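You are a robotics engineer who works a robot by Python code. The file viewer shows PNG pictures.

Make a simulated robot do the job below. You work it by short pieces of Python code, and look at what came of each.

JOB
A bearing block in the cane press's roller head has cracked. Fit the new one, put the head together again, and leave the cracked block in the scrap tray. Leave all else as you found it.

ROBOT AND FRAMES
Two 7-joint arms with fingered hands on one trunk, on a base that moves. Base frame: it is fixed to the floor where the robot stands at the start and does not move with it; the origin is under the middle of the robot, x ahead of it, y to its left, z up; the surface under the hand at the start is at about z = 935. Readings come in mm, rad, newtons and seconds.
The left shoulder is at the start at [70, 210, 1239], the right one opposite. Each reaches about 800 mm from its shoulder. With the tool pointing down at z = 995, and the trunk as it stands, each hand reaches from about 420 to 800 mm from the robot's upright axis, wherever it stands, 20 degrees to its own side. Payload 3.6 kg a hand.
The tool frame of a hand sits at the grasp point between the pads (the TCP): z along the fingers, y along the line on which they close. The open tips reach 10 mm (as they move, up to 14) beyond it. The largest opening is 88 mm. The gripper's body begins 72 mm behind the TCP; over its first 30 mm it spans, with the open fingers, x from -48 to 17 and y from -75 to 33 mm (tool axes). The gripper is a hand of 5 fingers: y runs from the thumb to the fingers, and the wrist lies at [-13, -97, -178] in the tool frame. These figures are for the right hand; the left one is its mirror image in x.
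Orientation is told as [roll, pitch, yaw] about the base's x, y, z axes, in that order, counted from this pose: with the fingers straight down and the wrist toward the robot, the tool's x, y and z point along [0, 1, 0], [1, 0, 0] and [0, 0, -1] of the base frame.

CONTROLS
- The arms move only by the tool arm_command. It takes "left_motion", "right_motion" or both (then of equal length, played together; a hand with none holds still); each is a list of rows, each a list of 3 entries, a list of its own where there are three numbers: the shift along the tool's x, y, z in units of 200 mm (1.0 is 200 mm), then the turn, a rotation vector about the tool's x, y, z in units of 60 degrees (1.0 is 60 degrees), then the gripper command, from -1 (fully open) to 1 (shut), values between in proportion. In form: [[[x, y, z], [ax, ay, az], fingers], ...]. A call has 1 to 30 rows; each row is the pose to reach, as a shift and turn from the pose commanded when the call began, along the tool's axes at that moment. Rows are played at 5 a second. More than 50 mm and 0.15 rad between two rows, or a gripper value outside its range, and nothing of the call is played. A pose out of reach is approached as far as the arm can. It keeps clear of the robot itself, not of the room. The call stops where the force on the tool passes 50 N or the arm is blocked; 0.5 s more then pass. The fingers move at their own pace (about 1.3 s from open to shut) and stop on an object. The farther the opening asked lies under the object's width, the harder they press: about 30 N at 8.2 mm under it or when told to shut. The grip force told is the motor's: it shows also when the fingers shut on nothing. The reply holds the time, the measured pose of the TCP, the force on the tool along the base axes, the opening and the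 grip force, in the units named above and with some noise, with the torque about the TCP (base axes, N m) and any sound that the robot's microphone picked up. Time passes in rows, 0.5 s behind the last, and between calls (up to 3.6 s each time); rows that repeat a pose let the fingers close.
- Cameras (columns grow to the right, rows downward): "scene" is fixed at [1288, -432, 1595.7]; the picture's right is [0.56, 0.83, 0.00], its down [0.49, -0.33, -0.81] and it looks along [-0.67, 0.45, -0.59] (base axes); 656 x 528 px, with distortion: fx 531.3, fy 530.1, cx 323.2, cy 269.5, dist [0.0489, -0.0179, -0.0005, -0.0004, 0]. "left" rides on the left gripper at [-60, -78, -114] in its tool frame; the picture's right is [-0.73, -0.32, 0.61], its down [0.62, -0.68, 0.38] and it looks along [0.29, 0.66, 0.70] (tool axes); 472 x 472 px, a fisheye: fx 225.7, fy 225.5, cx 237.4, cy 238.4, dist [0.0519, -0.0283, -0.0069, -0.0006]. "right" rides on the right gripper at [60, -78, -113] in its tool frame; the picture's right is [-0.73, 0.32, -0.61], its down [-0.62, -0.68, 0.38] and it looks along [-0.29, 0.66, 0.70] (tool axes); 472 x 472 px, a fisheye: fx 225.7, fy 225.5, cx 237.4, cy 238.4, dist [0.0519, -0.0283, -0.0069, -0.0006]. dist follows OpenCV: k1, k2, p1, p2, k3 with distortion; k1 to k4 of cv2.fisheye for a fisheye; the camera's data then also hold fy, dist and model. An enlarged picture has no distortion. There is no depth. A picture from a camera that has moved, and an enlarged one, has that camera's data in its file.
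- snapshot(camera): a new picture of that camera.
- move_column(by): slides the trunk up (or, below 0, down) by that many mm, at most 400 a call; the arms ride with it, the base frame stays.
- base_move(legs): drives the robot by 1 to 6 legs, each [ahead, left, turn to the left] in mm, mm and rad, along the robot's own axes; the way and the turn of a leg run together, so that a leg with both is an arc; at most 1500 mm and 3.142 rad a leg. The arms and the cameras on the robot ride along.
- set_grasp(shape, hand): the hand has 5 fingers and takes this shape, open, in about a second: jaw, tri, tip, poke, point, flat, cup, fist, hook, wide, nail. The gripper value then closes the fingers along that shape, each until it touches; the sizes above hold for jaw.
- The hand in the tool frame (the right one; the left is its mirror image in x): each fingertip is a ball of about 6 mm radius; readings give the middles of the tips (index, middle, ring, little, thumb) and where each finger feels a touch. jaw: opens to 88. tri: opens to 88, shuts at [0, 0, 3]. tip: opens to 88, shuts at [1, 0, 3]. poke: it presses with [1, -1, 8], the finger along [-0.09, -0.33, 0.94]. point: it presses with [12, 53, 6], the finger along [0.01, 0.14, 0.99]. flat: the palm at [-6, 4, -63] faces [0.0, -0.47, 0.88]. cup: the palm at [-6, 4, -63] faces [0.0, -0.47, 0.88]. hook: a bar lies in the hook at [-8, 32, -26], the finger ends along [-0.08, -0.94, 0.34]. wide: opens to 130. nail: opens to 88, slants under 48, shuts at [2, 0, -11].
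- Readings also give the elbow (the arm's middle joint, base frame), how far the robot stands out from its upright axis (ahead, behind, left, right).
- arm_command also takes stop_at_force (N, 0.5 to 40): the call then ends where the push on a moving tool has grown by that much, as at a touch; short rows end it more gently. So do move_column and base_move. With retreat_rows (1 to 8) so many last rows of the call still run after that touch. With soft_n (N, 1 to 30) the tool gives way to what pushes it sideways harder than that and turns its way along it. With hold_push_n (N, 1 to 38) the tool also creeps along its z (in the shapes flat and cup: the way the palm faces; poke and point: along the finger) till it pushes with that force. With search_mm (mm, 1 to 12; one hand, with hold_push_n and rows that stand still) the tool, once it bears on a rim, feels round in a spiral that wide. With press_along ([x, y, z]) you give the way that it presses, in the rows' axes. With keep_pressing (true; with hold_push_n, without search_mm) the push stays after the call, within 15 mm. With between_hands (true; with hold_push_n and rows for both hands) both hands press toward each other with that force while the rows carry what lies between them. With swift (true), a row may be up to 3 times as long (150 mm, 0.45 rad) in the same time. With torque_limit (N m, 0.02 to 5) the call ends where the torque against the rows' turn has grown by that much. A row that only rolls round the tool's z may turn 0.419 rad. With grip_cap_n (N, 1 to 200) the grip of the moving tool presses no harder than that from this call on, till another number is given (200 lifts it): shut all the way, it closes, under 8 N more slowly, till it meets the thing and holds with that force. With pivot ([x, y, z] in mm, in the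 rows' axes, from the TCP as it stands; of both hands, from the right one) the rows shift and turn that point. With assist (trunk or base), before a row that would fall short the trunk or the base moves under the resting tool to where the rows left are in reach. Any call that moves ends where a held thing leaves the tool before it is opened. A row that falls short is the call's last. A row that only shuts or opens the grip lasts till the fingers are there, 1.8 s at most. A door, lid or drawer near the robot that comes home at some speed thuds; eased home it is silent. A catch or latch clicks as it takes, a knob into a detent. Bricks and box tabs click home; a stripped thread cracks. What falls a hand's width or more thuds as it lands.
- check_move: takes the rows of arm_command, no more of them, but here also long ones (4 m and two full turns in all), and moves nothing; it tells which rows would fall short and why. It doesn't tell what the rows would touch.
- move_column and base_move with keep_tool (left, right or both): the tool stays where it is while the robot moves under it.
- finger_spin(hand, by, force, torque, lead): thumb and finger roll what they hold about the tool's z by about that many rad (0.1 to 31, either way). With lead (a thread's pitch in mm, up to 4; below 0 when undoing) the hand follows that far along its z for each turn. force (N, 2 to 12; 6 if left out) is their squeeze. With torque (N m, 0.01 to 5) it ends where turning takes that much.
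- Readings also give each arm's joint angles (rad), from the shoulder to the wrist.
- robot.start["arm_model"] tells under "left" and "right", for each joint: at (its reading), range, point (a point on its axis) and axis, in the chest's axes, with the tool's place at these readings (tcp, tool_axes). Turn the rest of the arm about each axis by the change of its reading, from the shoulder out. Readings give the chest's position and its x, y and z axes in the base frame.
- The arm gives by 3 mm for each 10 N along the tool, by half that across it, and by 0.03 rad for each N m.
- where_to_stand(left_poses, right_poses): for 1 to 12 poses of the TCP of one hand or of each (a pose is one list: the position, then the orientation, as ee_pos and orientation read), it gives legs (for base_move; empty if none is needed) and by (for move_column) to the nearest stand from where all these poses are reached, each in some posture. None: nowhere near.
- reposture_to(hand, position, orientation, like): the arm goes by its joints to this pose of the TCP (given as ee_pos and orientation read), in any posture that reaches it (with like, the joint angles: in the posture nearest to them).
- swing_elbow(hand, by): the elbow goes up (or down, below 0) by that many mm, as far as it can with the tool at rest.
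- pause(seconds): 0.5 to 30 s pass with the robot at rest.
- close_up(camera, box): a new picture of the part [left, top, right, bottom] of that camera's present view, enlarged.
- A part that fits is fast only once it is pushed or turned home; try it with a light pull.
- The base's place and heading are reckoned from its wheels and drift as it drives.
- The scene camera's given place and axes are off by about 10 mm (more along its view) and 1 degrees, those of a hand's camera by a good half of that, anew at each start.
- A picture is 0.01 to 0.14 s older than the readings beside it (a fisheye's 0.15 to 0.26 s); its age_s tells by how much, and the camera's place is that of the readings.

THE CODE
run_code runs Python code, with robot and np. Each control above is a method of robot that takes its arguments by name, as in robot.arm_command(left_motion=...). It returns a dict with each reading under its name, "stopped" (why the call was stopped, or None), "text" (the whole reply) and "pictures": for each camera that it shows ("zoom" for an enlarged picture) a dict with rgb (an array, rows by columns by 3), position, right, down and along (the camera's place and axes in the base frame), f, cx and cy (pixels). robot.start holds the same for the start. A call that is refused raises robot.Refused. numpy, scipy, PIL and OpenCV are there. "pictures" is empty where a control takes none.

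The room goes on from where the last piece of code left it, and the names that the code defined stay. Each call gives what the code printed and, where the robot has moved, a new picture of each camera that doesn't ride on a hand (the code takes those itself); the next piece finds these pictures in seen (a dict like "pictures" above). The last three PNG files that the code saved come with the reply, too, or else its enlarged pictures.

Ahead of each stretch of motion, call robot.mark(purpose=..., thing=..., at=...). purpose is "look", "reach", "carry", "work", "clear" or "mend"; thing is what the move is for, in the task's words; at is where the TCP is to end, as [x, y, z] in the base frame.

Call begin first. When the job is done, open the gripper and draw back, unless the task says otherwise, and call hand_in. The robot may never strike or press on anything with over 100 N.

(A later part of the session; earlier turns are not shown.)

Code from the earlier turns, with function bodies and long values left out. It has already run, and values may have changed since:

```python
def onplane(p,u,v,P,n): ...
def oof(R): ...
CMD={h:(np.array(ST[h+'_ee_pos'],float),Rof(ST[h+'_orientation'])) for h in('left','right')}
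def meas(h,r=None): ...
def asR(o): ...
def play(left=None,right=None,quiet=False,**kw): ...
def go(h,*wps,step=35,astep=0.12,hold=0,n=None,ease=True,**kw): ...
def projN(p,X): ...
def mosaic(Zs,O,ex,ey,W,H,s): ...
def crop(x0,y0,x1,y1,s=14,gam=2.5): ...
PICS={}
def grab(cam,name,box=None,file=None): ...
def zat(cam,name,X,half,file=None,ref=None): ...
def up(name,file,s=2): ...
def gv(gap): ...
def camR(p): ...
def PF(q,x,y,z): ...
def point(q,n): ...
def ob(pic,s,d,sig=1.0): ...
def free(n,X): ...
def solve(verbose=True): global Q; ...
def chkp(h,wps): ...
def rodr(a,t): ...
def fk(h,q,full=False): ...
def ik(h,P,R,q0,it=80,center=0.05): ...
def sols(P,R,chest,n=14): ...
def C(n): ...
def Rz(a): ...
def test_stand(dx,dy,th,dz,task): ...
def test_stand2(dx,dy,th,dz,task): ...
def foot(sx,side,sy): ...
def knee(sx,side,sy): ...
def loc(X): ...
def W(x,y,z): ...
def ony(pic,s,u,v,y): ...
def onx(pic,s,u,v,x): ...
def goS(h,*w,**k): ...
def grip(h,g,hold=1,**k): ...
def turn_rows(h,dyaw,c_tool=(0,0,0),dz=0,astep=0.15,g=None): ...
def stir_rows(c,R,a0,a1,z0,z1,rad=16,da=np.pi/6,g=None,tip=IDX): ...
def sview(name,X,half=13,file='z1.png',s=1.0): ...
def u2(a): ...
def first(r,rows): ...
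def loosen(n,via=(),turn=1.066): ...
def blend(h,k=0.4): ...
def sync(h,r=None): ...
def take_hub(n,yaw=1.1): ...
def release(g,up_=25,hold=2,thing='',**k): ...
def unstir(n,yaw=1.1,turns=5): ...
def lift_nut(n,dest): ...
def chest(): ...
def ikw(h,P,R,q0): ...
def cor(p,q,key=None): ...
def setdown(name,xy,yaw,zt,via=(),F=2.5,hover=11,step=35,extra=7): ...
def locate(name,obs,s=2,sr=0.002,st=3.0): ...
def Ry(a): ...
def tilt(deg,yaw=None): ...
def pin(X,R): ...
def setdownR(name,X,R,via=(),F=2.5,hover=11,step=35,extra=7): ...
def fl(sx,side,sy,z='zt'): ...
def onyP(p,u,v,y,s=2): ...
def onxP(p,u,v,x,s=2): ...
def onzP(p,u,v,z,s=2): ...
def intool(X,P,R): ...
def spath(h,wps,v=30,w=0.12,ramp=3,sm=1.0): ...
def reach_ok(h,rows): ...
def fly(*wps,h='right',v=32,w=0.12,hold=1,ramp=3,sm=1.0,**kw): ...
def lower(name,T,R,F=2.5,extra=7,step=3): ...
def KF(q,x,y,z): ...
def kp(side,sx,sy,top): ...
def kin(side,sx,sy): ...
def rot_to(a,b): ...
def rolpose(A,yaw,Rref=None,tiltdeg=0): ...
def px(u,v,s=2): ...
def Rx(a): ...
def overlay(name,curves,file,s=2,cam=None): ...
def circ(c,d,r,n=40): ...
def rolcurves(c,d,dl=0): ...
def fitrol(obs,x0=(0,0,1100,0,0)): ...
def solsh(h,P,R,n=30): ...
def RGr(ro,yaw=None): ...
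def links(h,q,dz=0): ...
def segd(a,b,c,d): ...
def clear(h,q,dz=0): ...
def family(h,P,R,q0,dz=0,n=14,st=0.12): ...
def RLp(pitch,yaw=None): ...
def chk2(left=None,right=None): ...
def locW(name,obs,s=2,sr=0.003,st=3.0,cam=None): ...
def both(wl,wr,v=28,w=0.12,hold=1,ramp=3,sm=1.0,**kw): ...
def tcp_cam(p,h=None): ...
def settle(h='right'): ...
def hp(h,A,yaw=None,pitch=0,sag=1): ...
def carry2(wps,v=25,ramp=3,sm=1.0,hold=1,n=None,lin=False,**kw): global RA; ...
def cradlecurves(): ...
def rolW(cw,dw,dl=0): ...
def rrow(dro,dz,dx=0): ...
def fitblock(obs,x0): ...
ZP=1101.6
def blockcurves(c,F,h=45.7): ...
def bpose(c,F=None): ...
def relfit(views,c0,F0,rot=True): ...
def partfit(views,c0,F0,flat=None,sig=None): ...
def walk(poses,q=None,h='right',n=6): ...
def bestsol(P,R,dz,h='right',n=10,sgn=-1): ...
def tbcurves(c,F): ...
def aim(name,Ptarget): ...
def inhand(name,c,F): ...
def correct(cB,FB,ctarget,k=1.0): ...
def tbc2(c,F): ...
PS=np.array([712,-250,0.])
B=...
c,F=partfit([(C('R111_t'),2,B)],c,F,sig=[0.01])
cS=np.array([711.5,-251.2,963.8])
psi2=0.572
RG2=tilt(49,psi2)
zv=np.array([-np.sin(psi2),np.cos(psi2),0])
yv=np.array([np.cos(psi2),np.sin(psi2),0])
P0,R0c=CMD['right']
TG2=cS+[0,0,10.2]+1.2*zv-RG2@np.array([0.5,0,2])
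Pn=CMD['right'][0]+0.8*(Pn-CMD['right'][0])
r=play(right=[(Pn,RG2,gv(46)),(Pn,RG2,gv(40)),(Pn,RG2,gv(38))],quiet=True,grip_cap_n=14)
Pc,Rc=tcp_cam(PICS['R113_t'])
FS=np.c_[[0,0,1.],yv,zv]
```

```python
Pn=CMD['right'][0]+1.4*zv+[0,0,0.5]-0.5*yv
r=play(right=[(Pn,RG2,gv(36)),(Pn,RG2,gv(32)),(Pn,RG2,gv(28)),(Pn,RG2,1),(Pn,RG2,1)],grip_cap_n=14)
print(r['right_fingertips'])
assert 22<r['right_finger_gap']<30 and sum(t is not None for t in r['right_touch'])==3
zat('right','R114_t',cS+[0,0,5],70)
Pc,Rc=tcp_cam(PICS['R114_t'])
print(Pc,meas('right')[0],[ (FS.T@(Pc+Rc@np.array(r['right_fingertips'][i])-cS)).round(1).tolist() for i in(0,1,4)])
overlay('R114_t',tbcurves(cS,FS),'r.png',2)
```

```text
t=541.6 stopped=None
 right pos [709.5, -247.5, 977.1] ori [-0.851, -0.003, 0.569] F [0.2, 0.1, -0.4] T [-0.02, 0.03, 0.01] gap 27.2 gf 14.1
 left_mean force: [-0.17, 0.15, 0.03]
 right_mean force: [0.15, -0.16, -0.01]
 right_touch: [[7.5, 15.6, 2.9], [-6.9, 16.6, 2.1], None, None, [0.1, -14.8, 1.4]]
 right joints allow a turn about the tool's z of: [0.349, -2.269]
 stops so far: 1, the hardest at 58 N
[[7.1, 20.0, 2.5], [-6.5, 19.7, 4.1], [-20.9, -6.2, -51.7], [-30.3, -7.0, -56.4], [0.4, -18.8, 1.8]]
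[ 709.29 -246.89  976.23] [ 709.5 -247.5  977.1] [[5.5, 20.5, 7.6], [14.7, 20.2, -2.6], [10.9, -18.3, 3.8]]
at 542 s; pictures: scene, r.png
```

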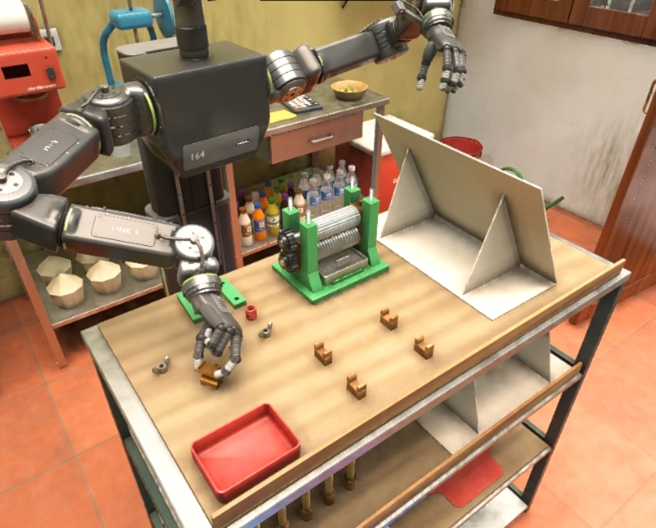

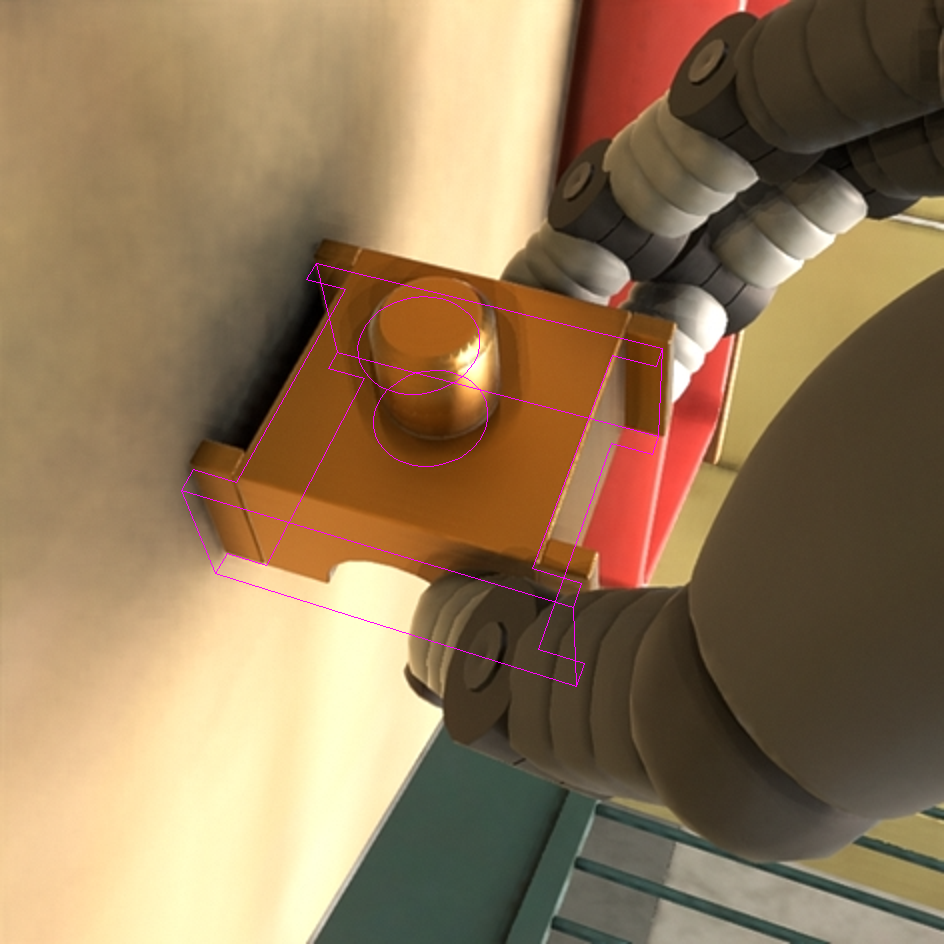

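```python
B=[((-20.8,15.8,8.5),(323,238)),((20.8,15.8,8.5),(675,322)),((20.8,13.2,8.5),(672,345)),((15.85,13.2,8.5),(625,336)),((20.8,13.2,-8.5),(666,436)),((15.85,13.2,-8.5),(623,429)),
((-20.8,-13.2,8.5),(204,439)),((-20.8,-15.8,8.5),(191,466)),((-20.8,-15.8,-8.5),(227,551)),((-15.85,-15.8,8.5),(235,477)),((-15.85,-15.8,-8.5),(267,563)),((15.85,-13.2,8.5),(550,538)),((20.8,-13.2,8.5),(599,553))]
c,F=partfit([(C('R114_t'),2,B)],cS,FS,sig=[0.01])
BH=inhand('R114_t',c,F)
```

```text
c [ 711.2 -248.   964.9] yaw -0.034 F [[0.01, 0.85, -0.52], [-0.0, 0.52, 0.85], [1.0, -0.0, 0.0]] rms 1.12 shifts [array([0., 0., 0.])]
tips in part frame [[4.5, 18.9, 5.3], [13.7, 18.8, -4.9], [9.7, -19.8, 0.4]]
at 542 s; pictures: none, as the robot has not moved
```

```python
settle('right'); P0,R0c=CMD['right']
FU=np.c_[-zv,yv,[0,0,1.]]; print(np.linalg.det(FU))
PU,RU=bpose([705,-240,943+8.5],FU); print(PU,oof(RU))
robot.mark(purpose='mend',thing='right top block',at=PU.tolist())
r=fly((P0+[0,0,12],R0c),(np.r_[PU[:2],992],tilt(5,psi2)),(PU+[0,0,24],tilt(-34,psi2)),(PU+[0,0,13],RU),v=12,w=0.13,grip_cap_n=14)
assert 22<r['right_finger_gap']<30
settle('right')
r=go('right',(PU+[0,0,-3],RU),step=3,ease=False,stop_at_force=2.5)
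zat('right','R115_t',np.array([705,-240,955.]),55)
zat('scene','S_tb10',PS+[0,0,958],35,'s.png')
Pc,Rc=tcp_cam(PICS['R115_t']); c=Pc+Rc@BH['c']; F=Rc@BH['F']; print(Pc,c,F)
overlay('R115_t',tbcurves(c,F),'r.png',2)
```

```text
1.0
[ 710.23 -250.12  953.49] [ 0.72 -0.02  0.56]
t=545.6 stopped=None
 right pos [711.5, -250.7, 967.2] ori [0.714, -0.028, 0.567] F [0.1, 0.4, -1.6] T [0.0, -0.03, 0.01] gap 26.7 gf 14.6
 right_touch: [[6.2, 15.6, 3.6], [-7.1, 15.8, 2.9], None, None, [-0.3, -15.0, 2.5]]
 right joints allow a turn about the tool's z of: [1.92, -0.349]
 stops so far: 1, the hardest at 58 N
t=547.3 stopped=stopped in row 6 (right hand): the force on the tool changed by as much as was asked; the commanded pose now lies on the row's line, as far along as the tool got
 right pos [711.9, -248.7, 956.7] ori [0.711, -0.028, 0.565] F [-0.2, -0.6, 0.9] T [0.01, -0.02, -0.03] gap 26.6 gf 13.6
 right_touch: [[7.3, 15.2, 2.6], [-6.9, 15.3, 2.2], None, None, [0.0, -15.1, 1.8]]
 right joints allow a turn about the tool's z of: [1.92, -0.349]
 stops so far: 1, the hardest at 58 N
 stopped in row 6 (right hand): the force on the tool changed by as much as was asked; the commanded pose now lies on the row's line, as far along as the tool got
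[ 711.03 -250.49  957.99] [ 705.79 -240.38  955.96] [[ 0.54  0.84 -0.01]
 [-0.84  0.54  0.  ]
 [ 0.    0.    1.  ]]
at 547 s; pictures: scene, s.png, r.png
```

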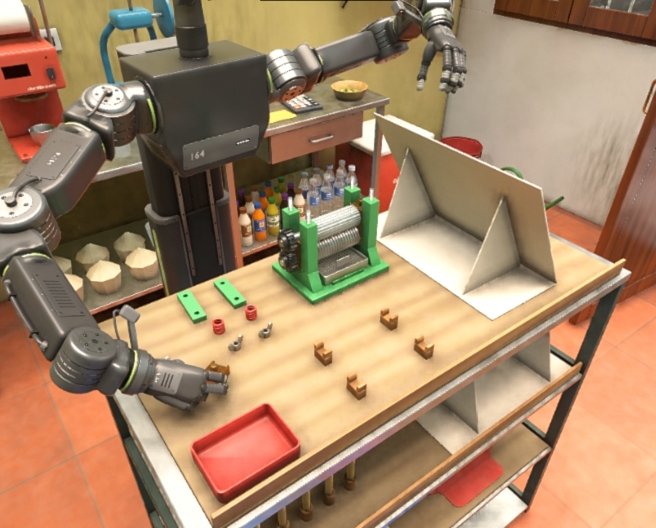

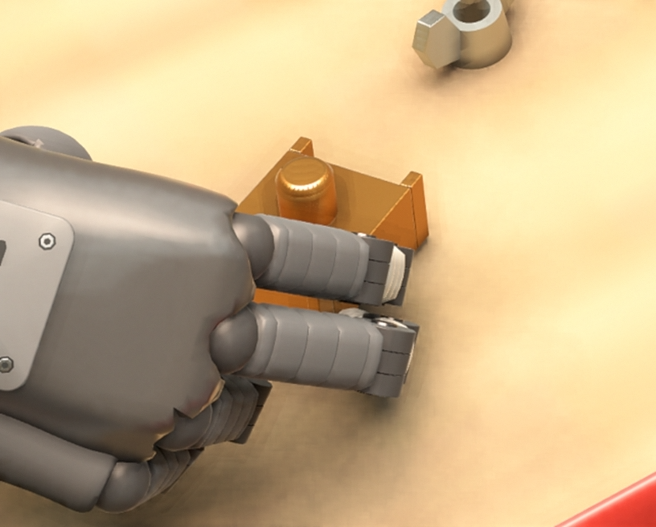

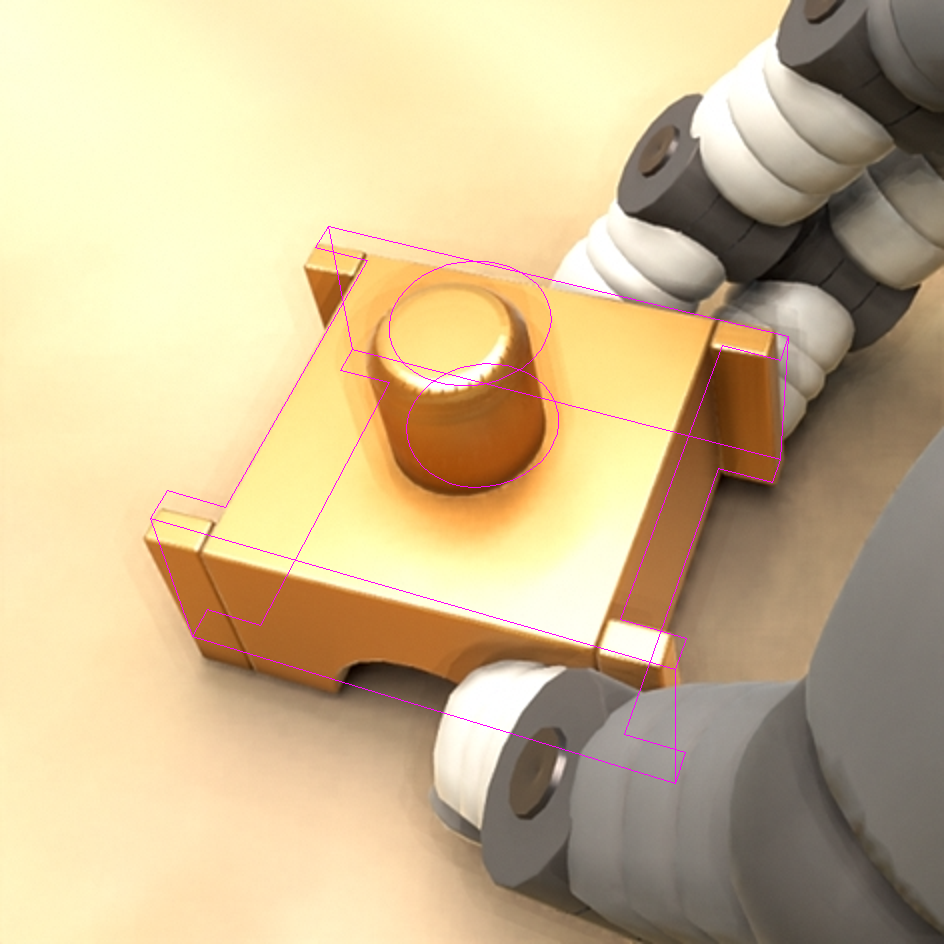

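```python
settle('right'); P0,R0c=CMD['right']
r=play(right=[(P0,R0c,gv(g_)) for g_ in(23,28,33,40,48,50)],grip_cap_n=14,quiet=True)
zat('right','R116_t',np.array([705,-240,953.]),55); up('R116_t','r.png',2)
zat('scene','S_tb11',PS+[0,0,958],35,'s.png')
```

```text
at 550 s; pictures: scene, r.png, s.png
```

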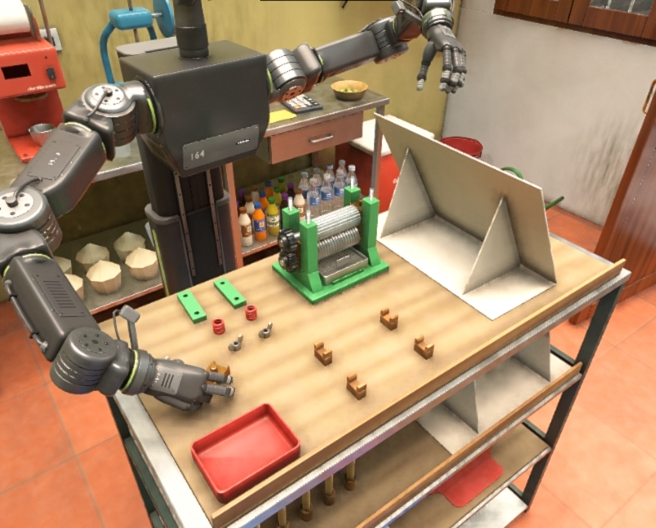

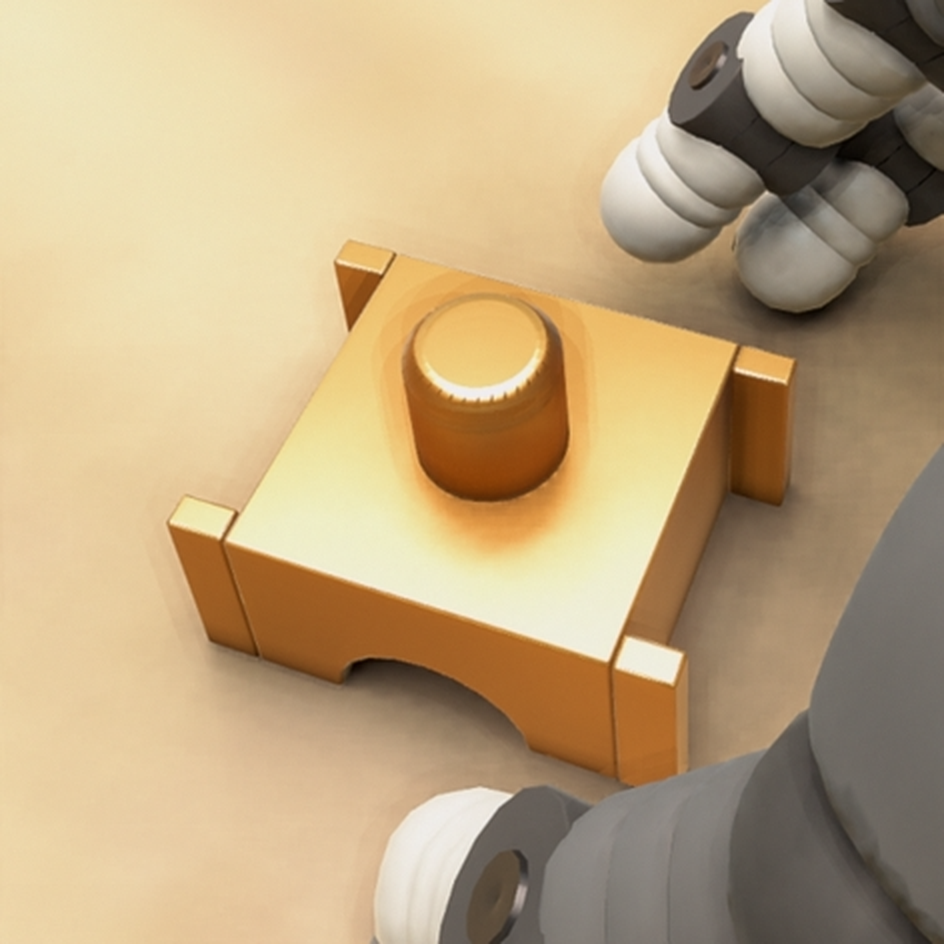

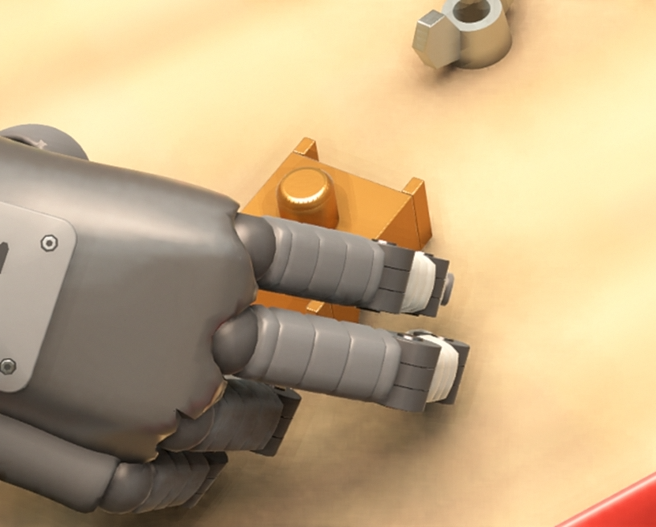

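```python
B=[((-20.8,15.8,8.5),(349,238)),((-20.8,13.2,8.5),(333,262)),((-15.85,13.2,8.5),(380,274)),((20.8,15.8,8.5),(795,360)),((20.8,13.2,8.5),(789,386)),((15.85,13.2,8.5),(734,373)),((20.8,13.2,-8.5),(782,505)),((15.85,13.2,-8.5),(729,492)),
((-20.8,-13.2,8.5),(186,494)),((-20.8,-15.8,8.5),(166,522)),((-20.8,-15.8,-8.5),(209,642)),((-15.85,-15.8,-8.5),(259,657)),((15.85,-13.2,8.5),(625,634)),((20.8,-13.2,8.5),(686,653)),((20.8,-15.8,8.5),(676,688)),((15.85,-15.8,-8.5),(616,776))]
c,F=partfit([(C('R116_t'),2,B)],c,F,sig=[0.01])
psi3=np.arctan2(F[1,1],F[0,1]); yv=np.array([np.cos(psi3),np.sin(psi3),0]); xv=np.array([np.sin(psi3),-np.cos(psi3),0]); FU=np.c_[xv,yv,[0,0,1.]]
cU=np.r_[c[:2],951.5]; RG3=tilt(14,psi3)
TG3=cU-4*xv+[0,0,3.5]-RG3@np.array([0.3,0,2.6]); print(psi3,TG3)
robot.mark(purpose='reach',thing='right top block',at=TG3.tolist())
settle('right'); P0,R0c=CMD['right']
r=fly((P0+[0,0,6],tilt(-35,psi3),gv(50)),(TG3+[0,0,7],tilt(0,psi3)),(TG3,RG3,gv(42)),v=8,w=0.13,hold=2)
zat('right','R117_t',cU,55)
Pc,Rc=tcp_cam(PICS['R117_t'])
print(Pc,meas('right')[0],[ (FU.T@(Pc+Rc@np.array(r['right_fingertips'][i])-cU)).round(1).tolist() for i in(0,1,4)])
overlay('R117_t',tbcurves(cU,FU),'r.png',2)
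```

```text
c [ 706.1 -240.9  951.9] yaw -1.024 F [[0.52, 0.85, 0.02], [-0.85, 0.52, 0.01], [-0.0, -0.02, 1.0]] rms 1.24 shifts [array([ 0., -0., -0.])]
0.5467563767900442 [ 703.89 -237.19  957.6 ]
t=552.8 stopped=None
 right pos [702.6, -236.6, 957.3] ori [-0.245, 0.001, 0.546] F [-0.6, -0.4, 0.5] T [0.01, 0.01, -0.02] gap 42.3 gf 0.0
 left_mean force: [0.08, -0.32, 0.18]
 right_mean force: [0.13, -0.23, -0.22]
 right joints allow a turn about the tool's z of: [0.873, -1.745]
 stops so far: 1, the hardest at 58 N
[ 703.49 -236.22  956.11] [ 702.6 -236.6  957.3] [[-11.5, 27.5, 0.1], [3.0, 27.8, 3.6], [-4.3, -28.3, 1.4]]
at 553 s; pictures: scene, r.png
```

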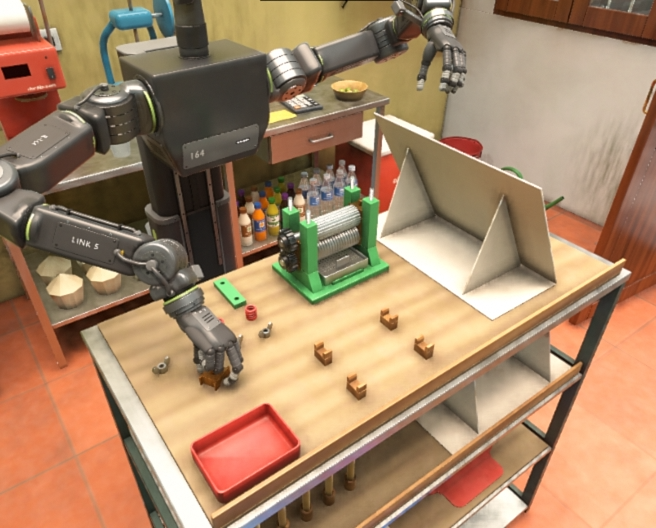

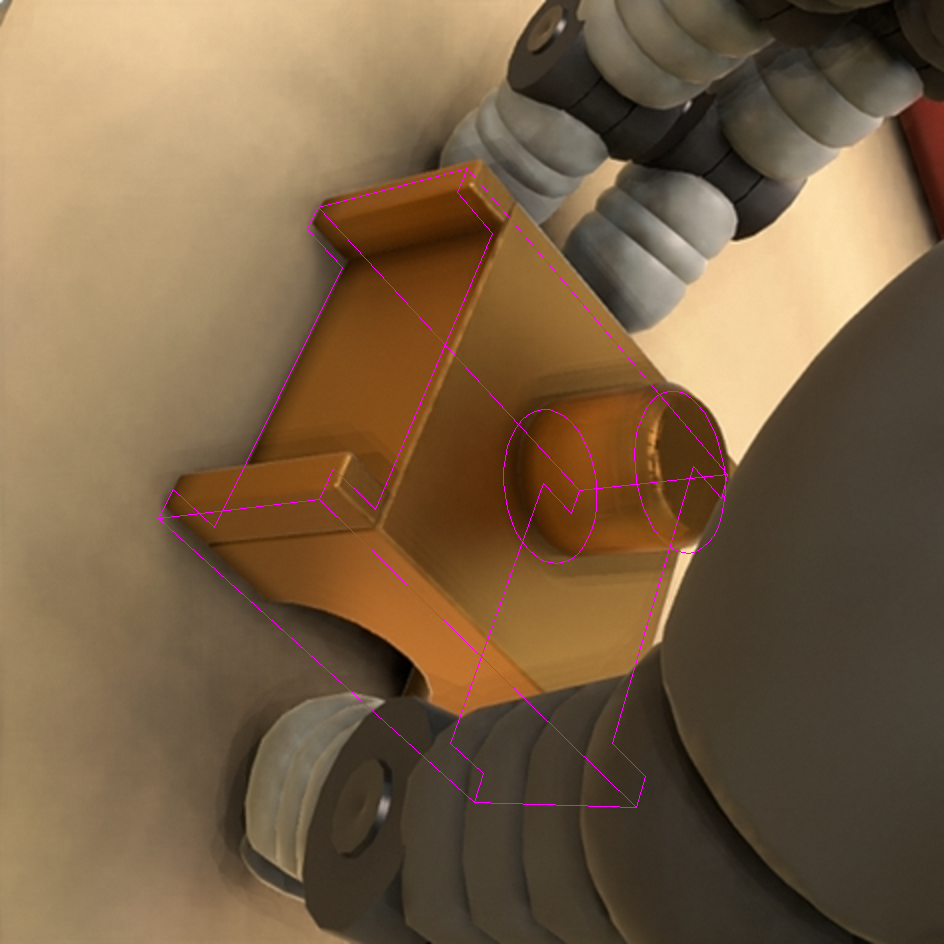

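```python
Pn=CMD['right'][0]+[0,0,2.2]+0.5*yv
r=play(right=[(Pn,RG3,gv(38)),(Pn,RG3,gv(34)),(Pn,RG3,gv(30)),(Pn,RG3,1),(Pn,RG3,1)],grip_cap_n=14)
print(r['right_fingertips'])
zat('right','R118_t',cU,55)
Pc,Rc=tcp_cam(PICS['R118_t'])
print(Pc,meas('right')[0],[ (FU.T@(Pc+Rc@np.array(r['right_fingertips'][i])-cU)).round(1).tolist() for i in(0,1,4)])
up('R118_t','r.png',2)
```

```text
t=554.4 stopped=None
 right pos [703.1, -235.8, 959.6] ori [-0.245, -0.001, 0.546] F [0.6, 0.0, 0.5] T [0.01, -0.05, 0.02] gap 27.2 gf 14.1
 left_mean force: [-0.23, -0.05, 0.11]
 right_mean force: [0.11, 0.24, 0.31]
 right_touch: [[7.0, 17.1, 2.9], [-7.8, 16.2, 3.0], None, None, [0.3, -15.4, 1.8]]
 right joints allow a turn about the tool's z of: [0.873, -1.745]
 stops so far: 1, the hardest at 58 N
[[7.4, 19.1, 2.8], [-7.8, 20.1, 2.0], [-21.0, -5.3, -53.4], [-29.6, -5.9, -57.9], [0.0, -19.2, 2.8]]
[ 703.65 -236.06  958.44] [ 703.1 -235.8  959.6] [[-11.9, 19.5, 2.5], [2.7, 20.5, 6.9], [-4.8, -18.8, 4.2]]
at 554 s; pictures: scene, r.png
```

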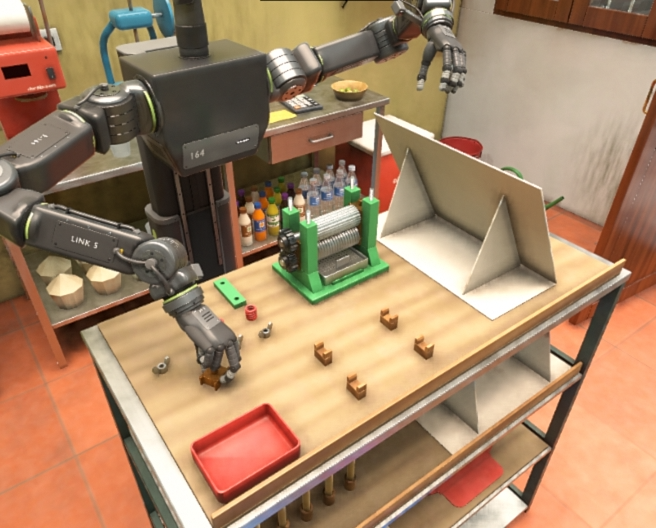

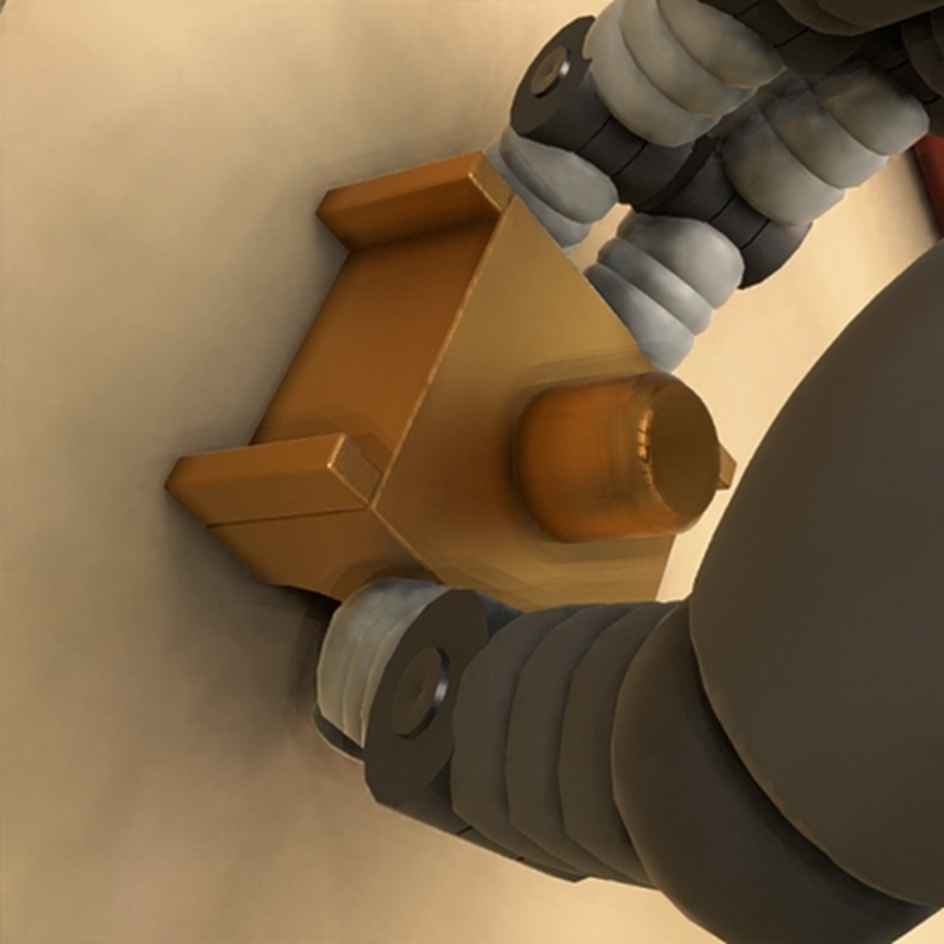

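```python
B=[((-20.8,15.8,8.5),(481,151)),((-20.8,13.2,8.5),(469,175)),((-15.85,13.2,8.5),(502,215)),((-20.8,15.8,-8.5),(329,189)),((-20.8,13.2,-8.5),(316,213)),((-15.85,13.2,-8.5),(351,252)),
((-20.8,-13.2,8.5),(344,433)),((-20.8,-15.8,8.5),(328,467)),((-15.85,-15.8,8.5),(370,507)),((-20.8,-13.2,-8.5),(179,458)),((-20.8,-15.8,-8.5),(164,488)),((-15.85,-15.8,-8.5),(209,526)),((20.8,15.8,8.5),(737,465)),((20.8,13.2,8.5),(730,488))]
c,F=partfit([(C('R118_t'),2,B)],cU,FU,sig=[0.01])
BH=inhand('R118_t',c,F)
PH,RH=bpose(W(0,-75.6,ZP+14.5)); print(PH,oof(RH),loc(PH))
P0,R0c=CMD['right']
walk([('up',P0+[0,0,40],R0c),('via',np.array([640,-110,1140.]),tilt(14,1.15)),('ov',PH+[0,-10,38],RH),('hov',PH,RH),('dn',PH-[0,0,32],RH)])
```

```text
c [ 706.  -239.5  952.7] yaw -1.055 F [[0.49, 0.87, 0.02], [-0.87, 0.49, 0.01], [-0.0, -0.02, 1.0]] rms 0.94 shifts [array([ 0., -0.,  0.])]
tips in part frame [[-11.1, 18.5, 1.6], [3.4, 19.9, 6.1], [-2.9, -19.6, 2.5]]
[ 561.81   15.25 1121.79] [-0.25 -0.02  1.63] [  -4.1  -76.1 1121.8]
up [ 1.39  1.14 -1.46  1.83  1.07 -0.97  0.29] err 0.0 mg 0.45 elbow [ 379. -447. 1203.] wrist [ 606. -263. 1190.] cam [ 584. -204. 1102.]
via [ 1.75  1.   -1.45  1.94  1.6  -1.11 -0.15] err 0.0 mg 0.3 elbow [ 409. -421. 1265.] wrist [ 573. -188. 1331.] cam [ 522. -151. 1242.]
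ov [ 1.82  0.79 -1.46  2.01  1.83 -1.04 -0.36] err 0.0 mg 0.32 elbow [ 448. -371. 1289.] wrist [ 537.  -99. 1348.] cam [ 476.  -89. 1260.]
hov [ 1.74  0.77 -1.49  2.04  1.73 -0.98 -0.33] err 0.0 mg 0.39 elbow [ 455. -367. 1271.] wrist [ 537.  -89. 1310.] cam [ 476.  -79. 1222.]
dn [ 1.65  0.78 -1.5   2.07  1.64 -0.95 -0.31] err 0.0 mg 0.44 elbow [ 456. -369. 1250.] wrist [ 537.  -89. 1278.] cam [ 476.  -79. 1190.]
at 554 s; pictures: none, as the robot has not moved
```

```python
robot.mark(purpose='carry',thing='right top block',at=(PH-[0,0,30]).tolist())
settle('right'); P0,R0c=CMD['right']
r=fly((P0+[0,0,40],R0c),(np.array([635,-110,1130.]),tilt(14,1.15)),(PH+[0,-12,36],RH),(PH,RH),v=30,w=0.12,hold=2,grip_cap_n=14)
zat('right','R119_t',W(0,-75.6,ZP+6),62); up('R119_t','r.png',2)
zat('scene','S_tb12',W(0,-75.6,ZP+5),30); up('S_tb12','s.png',2)
Pc,Rc=tcp_cam(PICS['R119_t']); cB=Pc+Rc@BH['c']; FB=Rc@BH['F']; print(loc(cB))
```

```text
t=558.3 stopped=None
 right pos [564.0, 15.5, 1120.8] ori [-0.249, -0.023, 1.635] F [0.7, -0.1, -1.5] T [0.0, 0.02, 0.03] gap 27.7 gf 14.3
 left_mean force: [-0.16, -0.12, -0.33]
 right_mean force: [0.51, 0.0, -1.75]
 right_touch: [[6.5, 16.3, 3.0], [-7.0, 15.1, 3.2], None, None, [-0.4, -15.4, 2.3]]
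 right joints allow a turn about the tool's z of: [3.491, -1.745]
 stops so far: 1, the hardest at 58 N
[   1.   -77.2 1114.7]
at 558 s; pictures: scene, r.png, s.png
```

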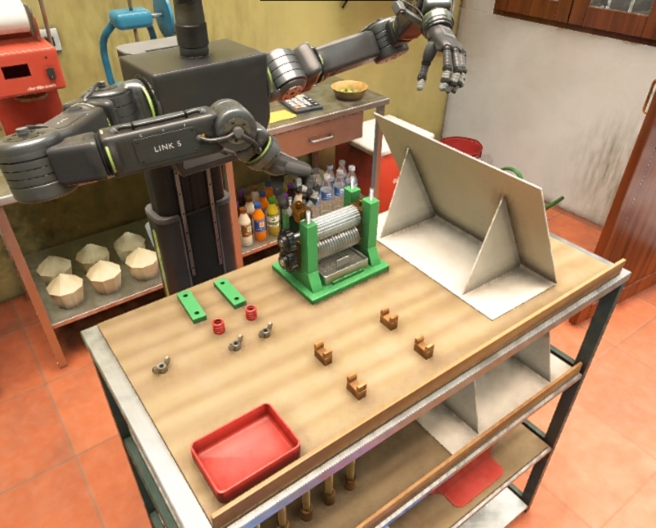

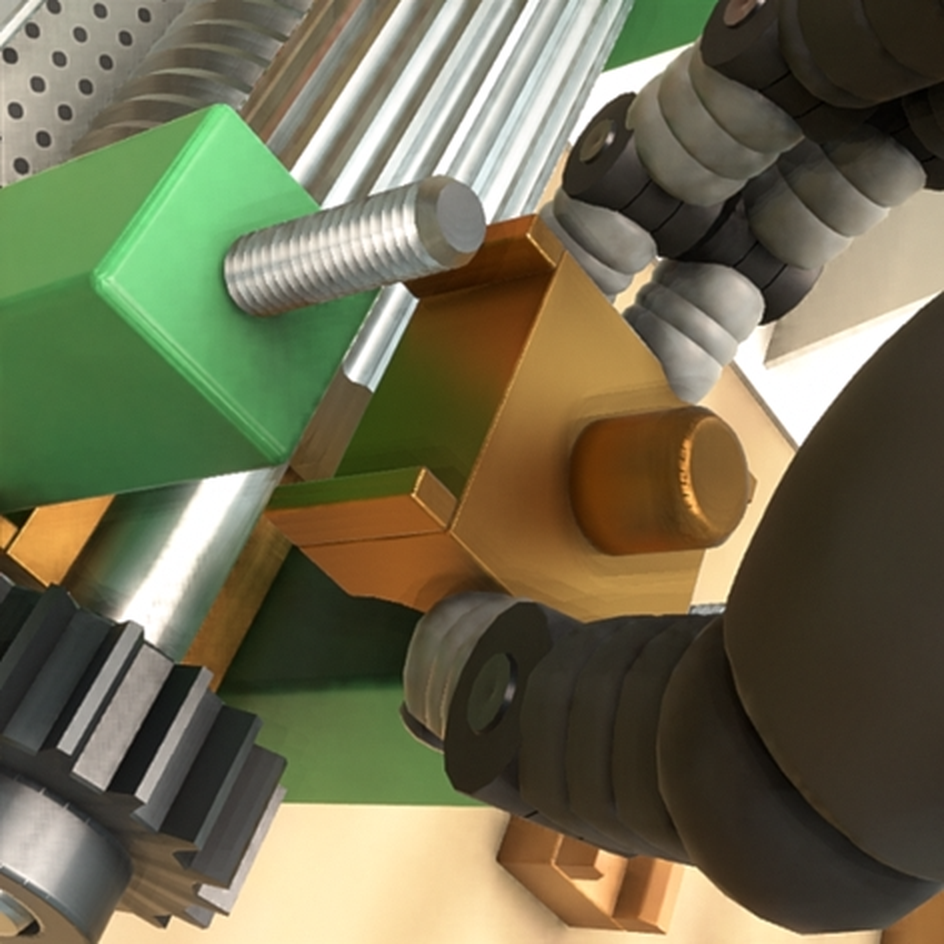

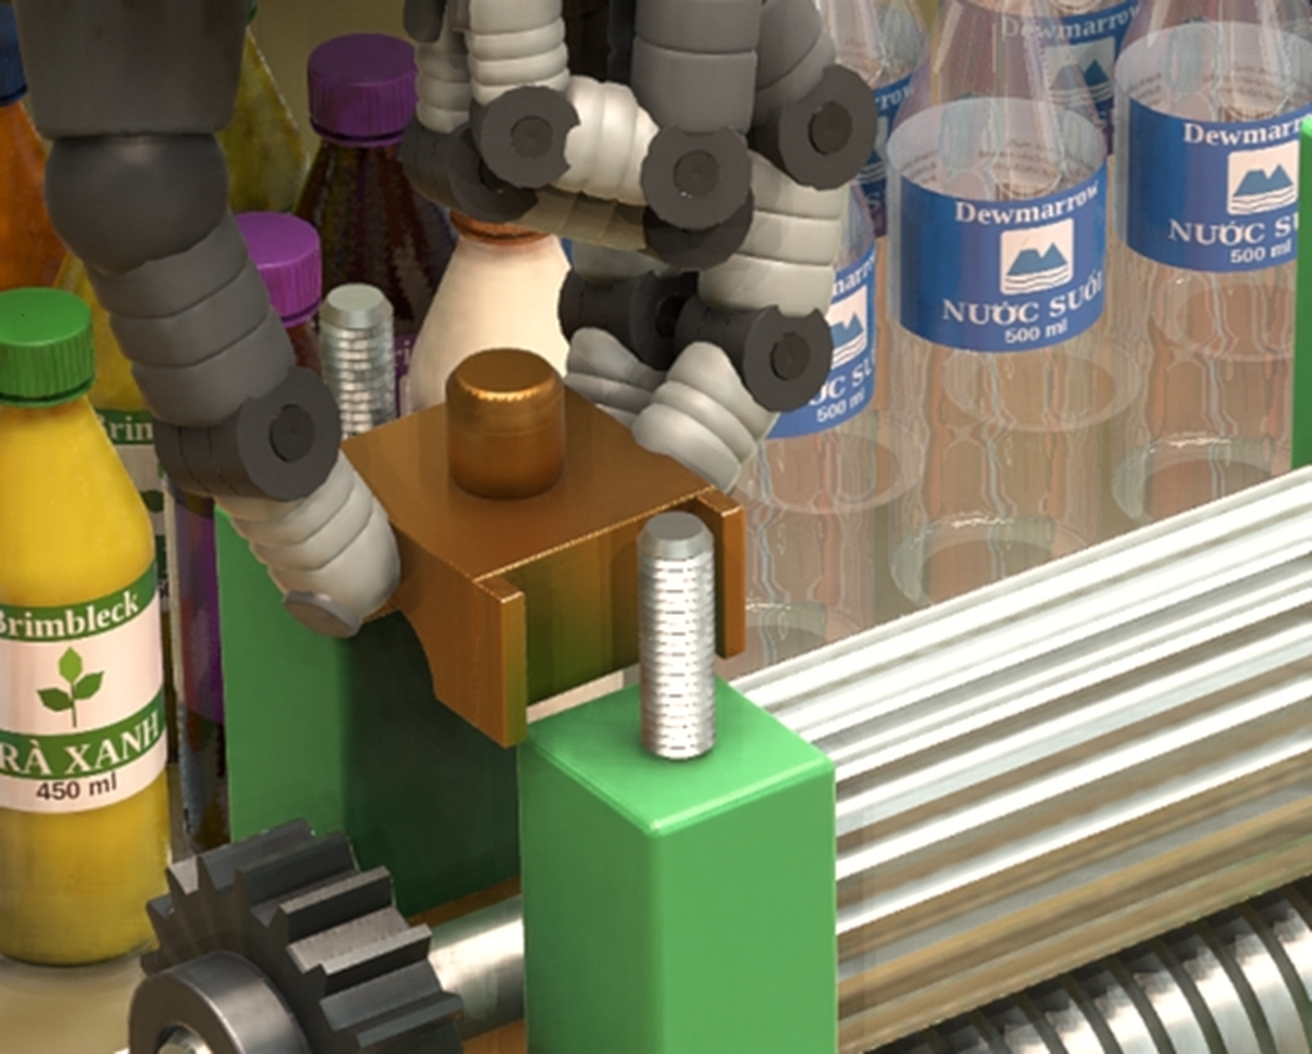

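```python
zp=ZP-0.4
A1=[((-42,-63.8,zp),(219,103)),((-42,-86.4,zp),(95,277)),((-16.6,-86.4,zp),(284,465)),((-30,-75.1,1128.6),(459,219))]
B1=[((-20.8,15.8,8.5),(535,213)),((-20.8,13.2,8.5),(528,234)),((-15.85,13.2,8.5),(555,270)),((-15.85,13.2,-8.5),(420,299)),((-20.8,-13.2,8.5),(424,465)),((-20.8,-15.8,8.5),(412,494)),((-15.85,-15.8,8.5),(449,532)),((-20.8,-13.2,-8.5),(275,486)),((-20.8,-15.8,-8.5),(263,511)),((-15.85,-15.8,-8.5),(302,547)),((20.8,15.8,8.5),(756,484))]
A2=[((42,-86.4,zp),(655,831)),((42,-63.8,zp),(835,765)),((30,-75.1,1128.6),(675,528)),((-30,-75.1,1128.6),(356,297)),((16.6,-86.4,zp),(521,733))]
B2=[((20.8,-15.8,8.5),(503,602)),((20.8,-13.2,8.5),(524,594)),((20.8,-15.8,-8.5),(506,747)),((20.8,15.8,8.5),(743,506)),((20.8,13.2,8.5),(724,512)),((20.8,15.8,-8.5),(745,651)),((15.85,-15.8,8.5),(475,580)),((0,0,21),(505,371))]
cB,FB,cams=relfit([(C('R119_t'),2,A1,B1),(C('S_tb12'),2,A2,B2)],cB,FB)
```

```text
part [   1.9   -77.32 1114.03] rot [-0.19  1.02  1.51] rms 1.09 cam shifts [array([ 0.1, -0.6,  0.1]), array([ 1.9, -1.3,  1.5])]
at 558 s; pictures: none, as the robot has not moved
```

```python
Pn,Rn=correct(cB,FB,W(0.2,-75.4,1112.3)); print(Pn-CMD['right'][0])
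r=go('right',(Pn,Rn),n=2,hold=2,stop_at_force=3.5)
zat('right','R120_t',W(0,-75.6,ZP+6),62); up('R120_t','r.png',2)
zat('scene','S_tb13',W(0,-75.6,ZP+5),30); up('S_tb13','s.png',2)
Pc,Rc=tcp_cam(PICS['R120_t']); cB2=Pc+Rc@BH['c']; FB2=Rc@BH['F']; print(loc(cB2))
```

```text
[-1.88  1.98 -1.84]
t=559.3 stopped=None
 right pos [560.7, 16.8, 1119.4] ori [-0.262, -0.024, 1.608] F [-0.3, -0.6, -1.5] T [0.0, 0.03, 0.0] gap 27.3 gf 14.0
 left_mean force: [0.22, 0.13, -0.13]
 right_mean force: [-0.07, 0.23, -1.44]
 right_touch: [[6.2, 15.5, 2.6], [-7.3, 15.8, 3.6], None, None, [0.4, -15.3, 1.2]]
 right joints allow a turn about the tool's z of: [3.316, -2.094]
 stops so far: 1, the hardest at 58 N
[  -1.   -75.2 1112.1]
at 559 s; pictures: scene, r.png, s.png
```

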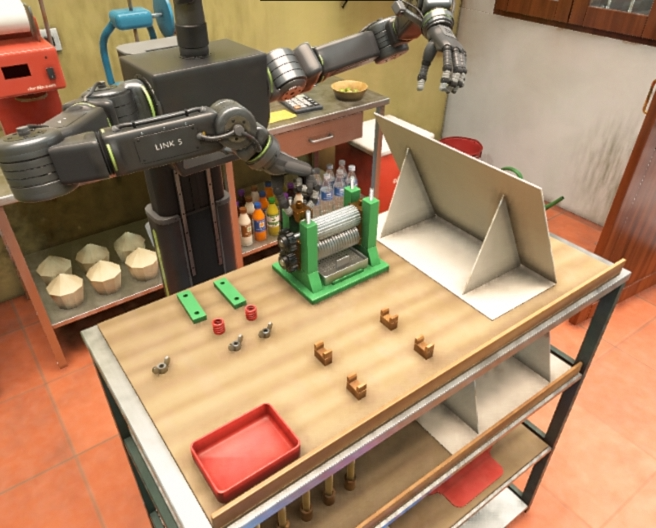

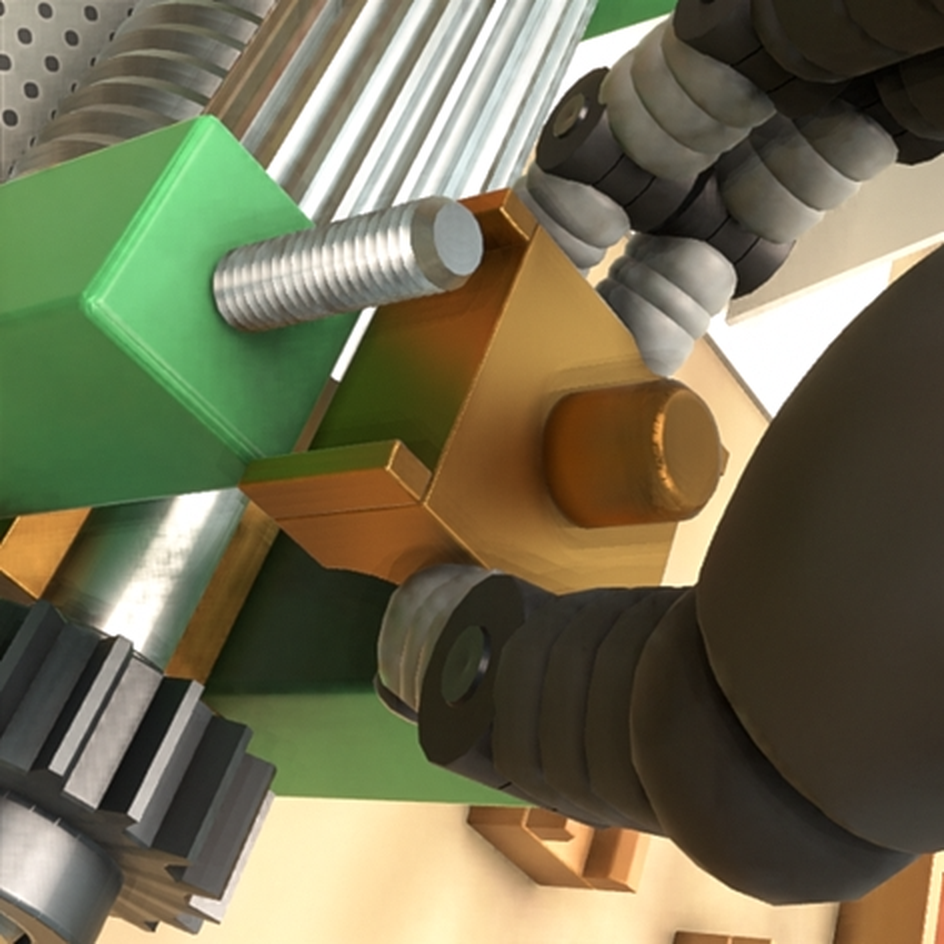

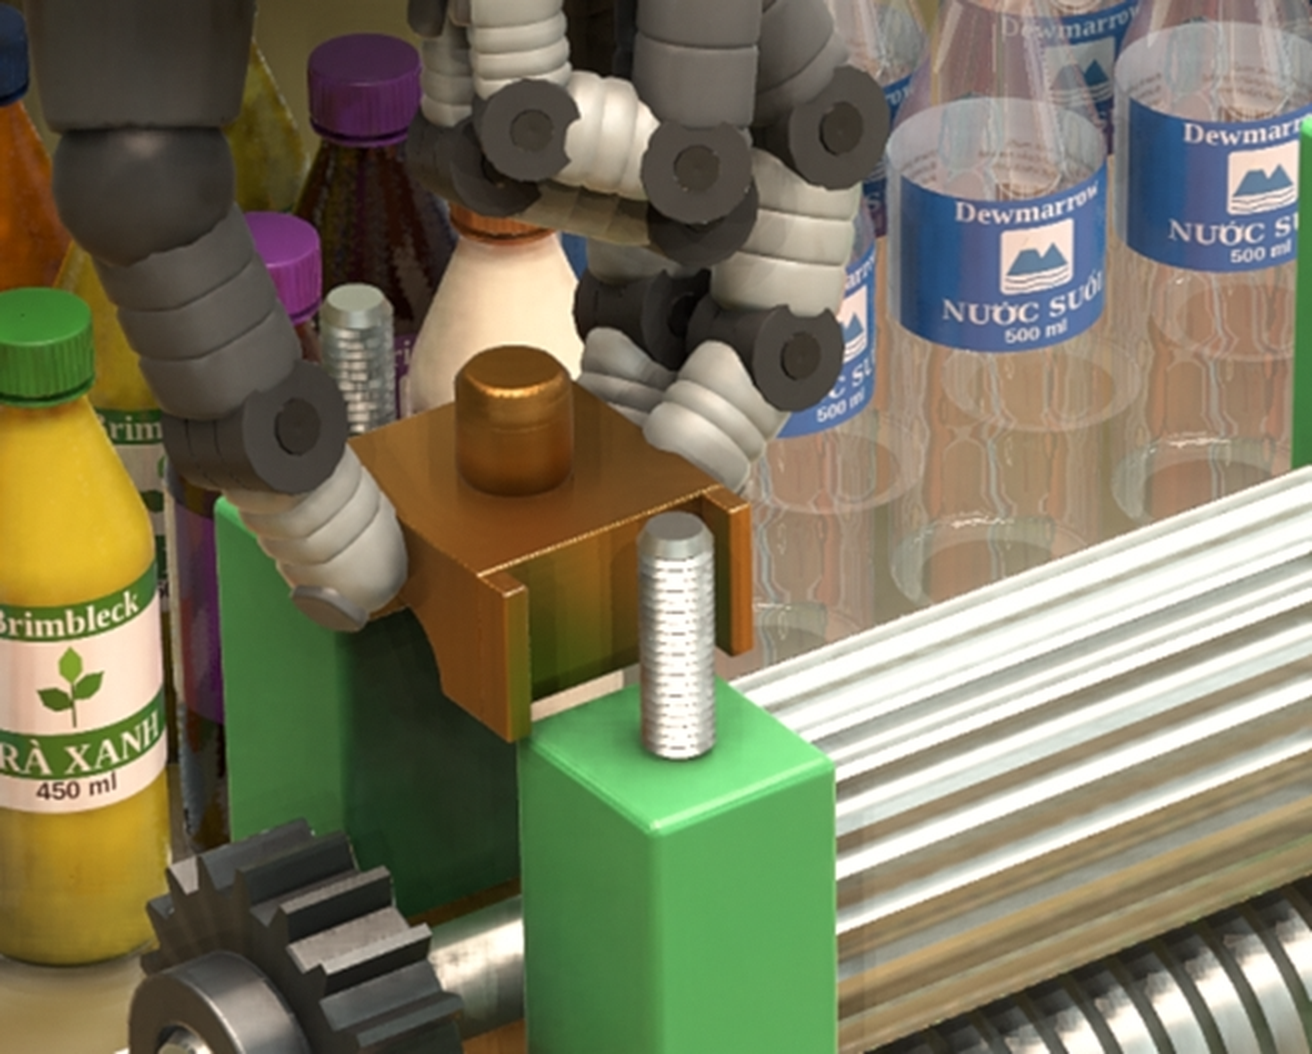

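```python
A1=[((-42,-63.8,zp),(206,114)),((-42,-86.4,zp),(84,302)),((-30,-75.1,1128.6),(457,240))]
B1=[((-20.8,15.8,8.5),(509,188)),((-20.8,13.2,8.5),(502,209)),((-15.85,13.2,8.5),(528,244)),((-20.8,-13.2,8.5),(399,439)),((-20.8,-15.8,8.5),(387,468)),((-15.85,-15.8,8.5),(424,505)),((-20.8,-13.2,-8.5),(248,461)),((-20.8,-15.8,-8.5),(237,485)),((-15.85,-15.8,-8.5),(277,521)),((20.8,15.8,8.5),(729,456))]
B2=[((20.8,-15.8,8.5),(508,595)),((20.8,-13.2,8.5),(528,588)),((20.8,-15.8,-8.5),(511,742)),((20.8,15.8,8.5),(750,504)),((20.8,13.2,8.5),(730,510)),((20.8,15.8,-8.5),(752,648)),((15.85,-15.8,8.5),(481,574)),((0,0,21),(514,367))]
cB,FB,cams=relfit([(C('R120_t'),2,A1,B1),(C('S_tb13'),2,A2,B2)],cB2,FB2)
```

```text
part [  -0.56  -74.43 1112.25] rot [-0.28  0.28  0.25] rms 1.14 cam shifts [array([-0.2,  0.4,  0.7]), array([ 2.1, -1.4,  1.7])]
at 559 s; pictures: none, as the robot has not moved
```

```python
robot.mark(purpose='work',thing='right top block',at=(CMD['right'][0]-[0,0,27]).tolist())
Pn,Rn=correct(cB,FB,W(0.0,-75.1,1110.5),k=0.5)
r=go('right',(Pn,Rn),(Pn-[0,0,25.5],Rn),step=3,ease=False,stop_at_force=3.5)
zat('right','R121_t',W(0,-75.6,ZP-12),62); up('R121_t','r.png',2)
zat('scene','S_tb14',W(0,-75.6,ZP-5),30); up('S_tb14','s.png',2)
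Pc,Rc=tcp_cam(PICS['R121_t']); cB2=Pc+Rc@BH['c']; FB2=Rc@BH['F']; print(loc(cB2))
```

```text
t=561.7 stopped=None
 right pos [559.9, 17.0, 1093.2] ori [-0.268, -0.029, 1.607] F [-0.6, -0.6, -0.5] T [0.01, 0.04, 0.03] gap 27.0 gf 13.9
 right_touch: [[7.3, 16.2, 3.3], [-6.9, 15.9, 2.9], None, None, [-0.2, -16.3, 1.9]]
 right joints allow a turn about the tool's z of: [3.142, -2.618]
 stops so far: 1, the hardest at 58 N
[   0.1  -74.8 1088.3]
at 562 s; pictures: scene, r.png, s.png
```

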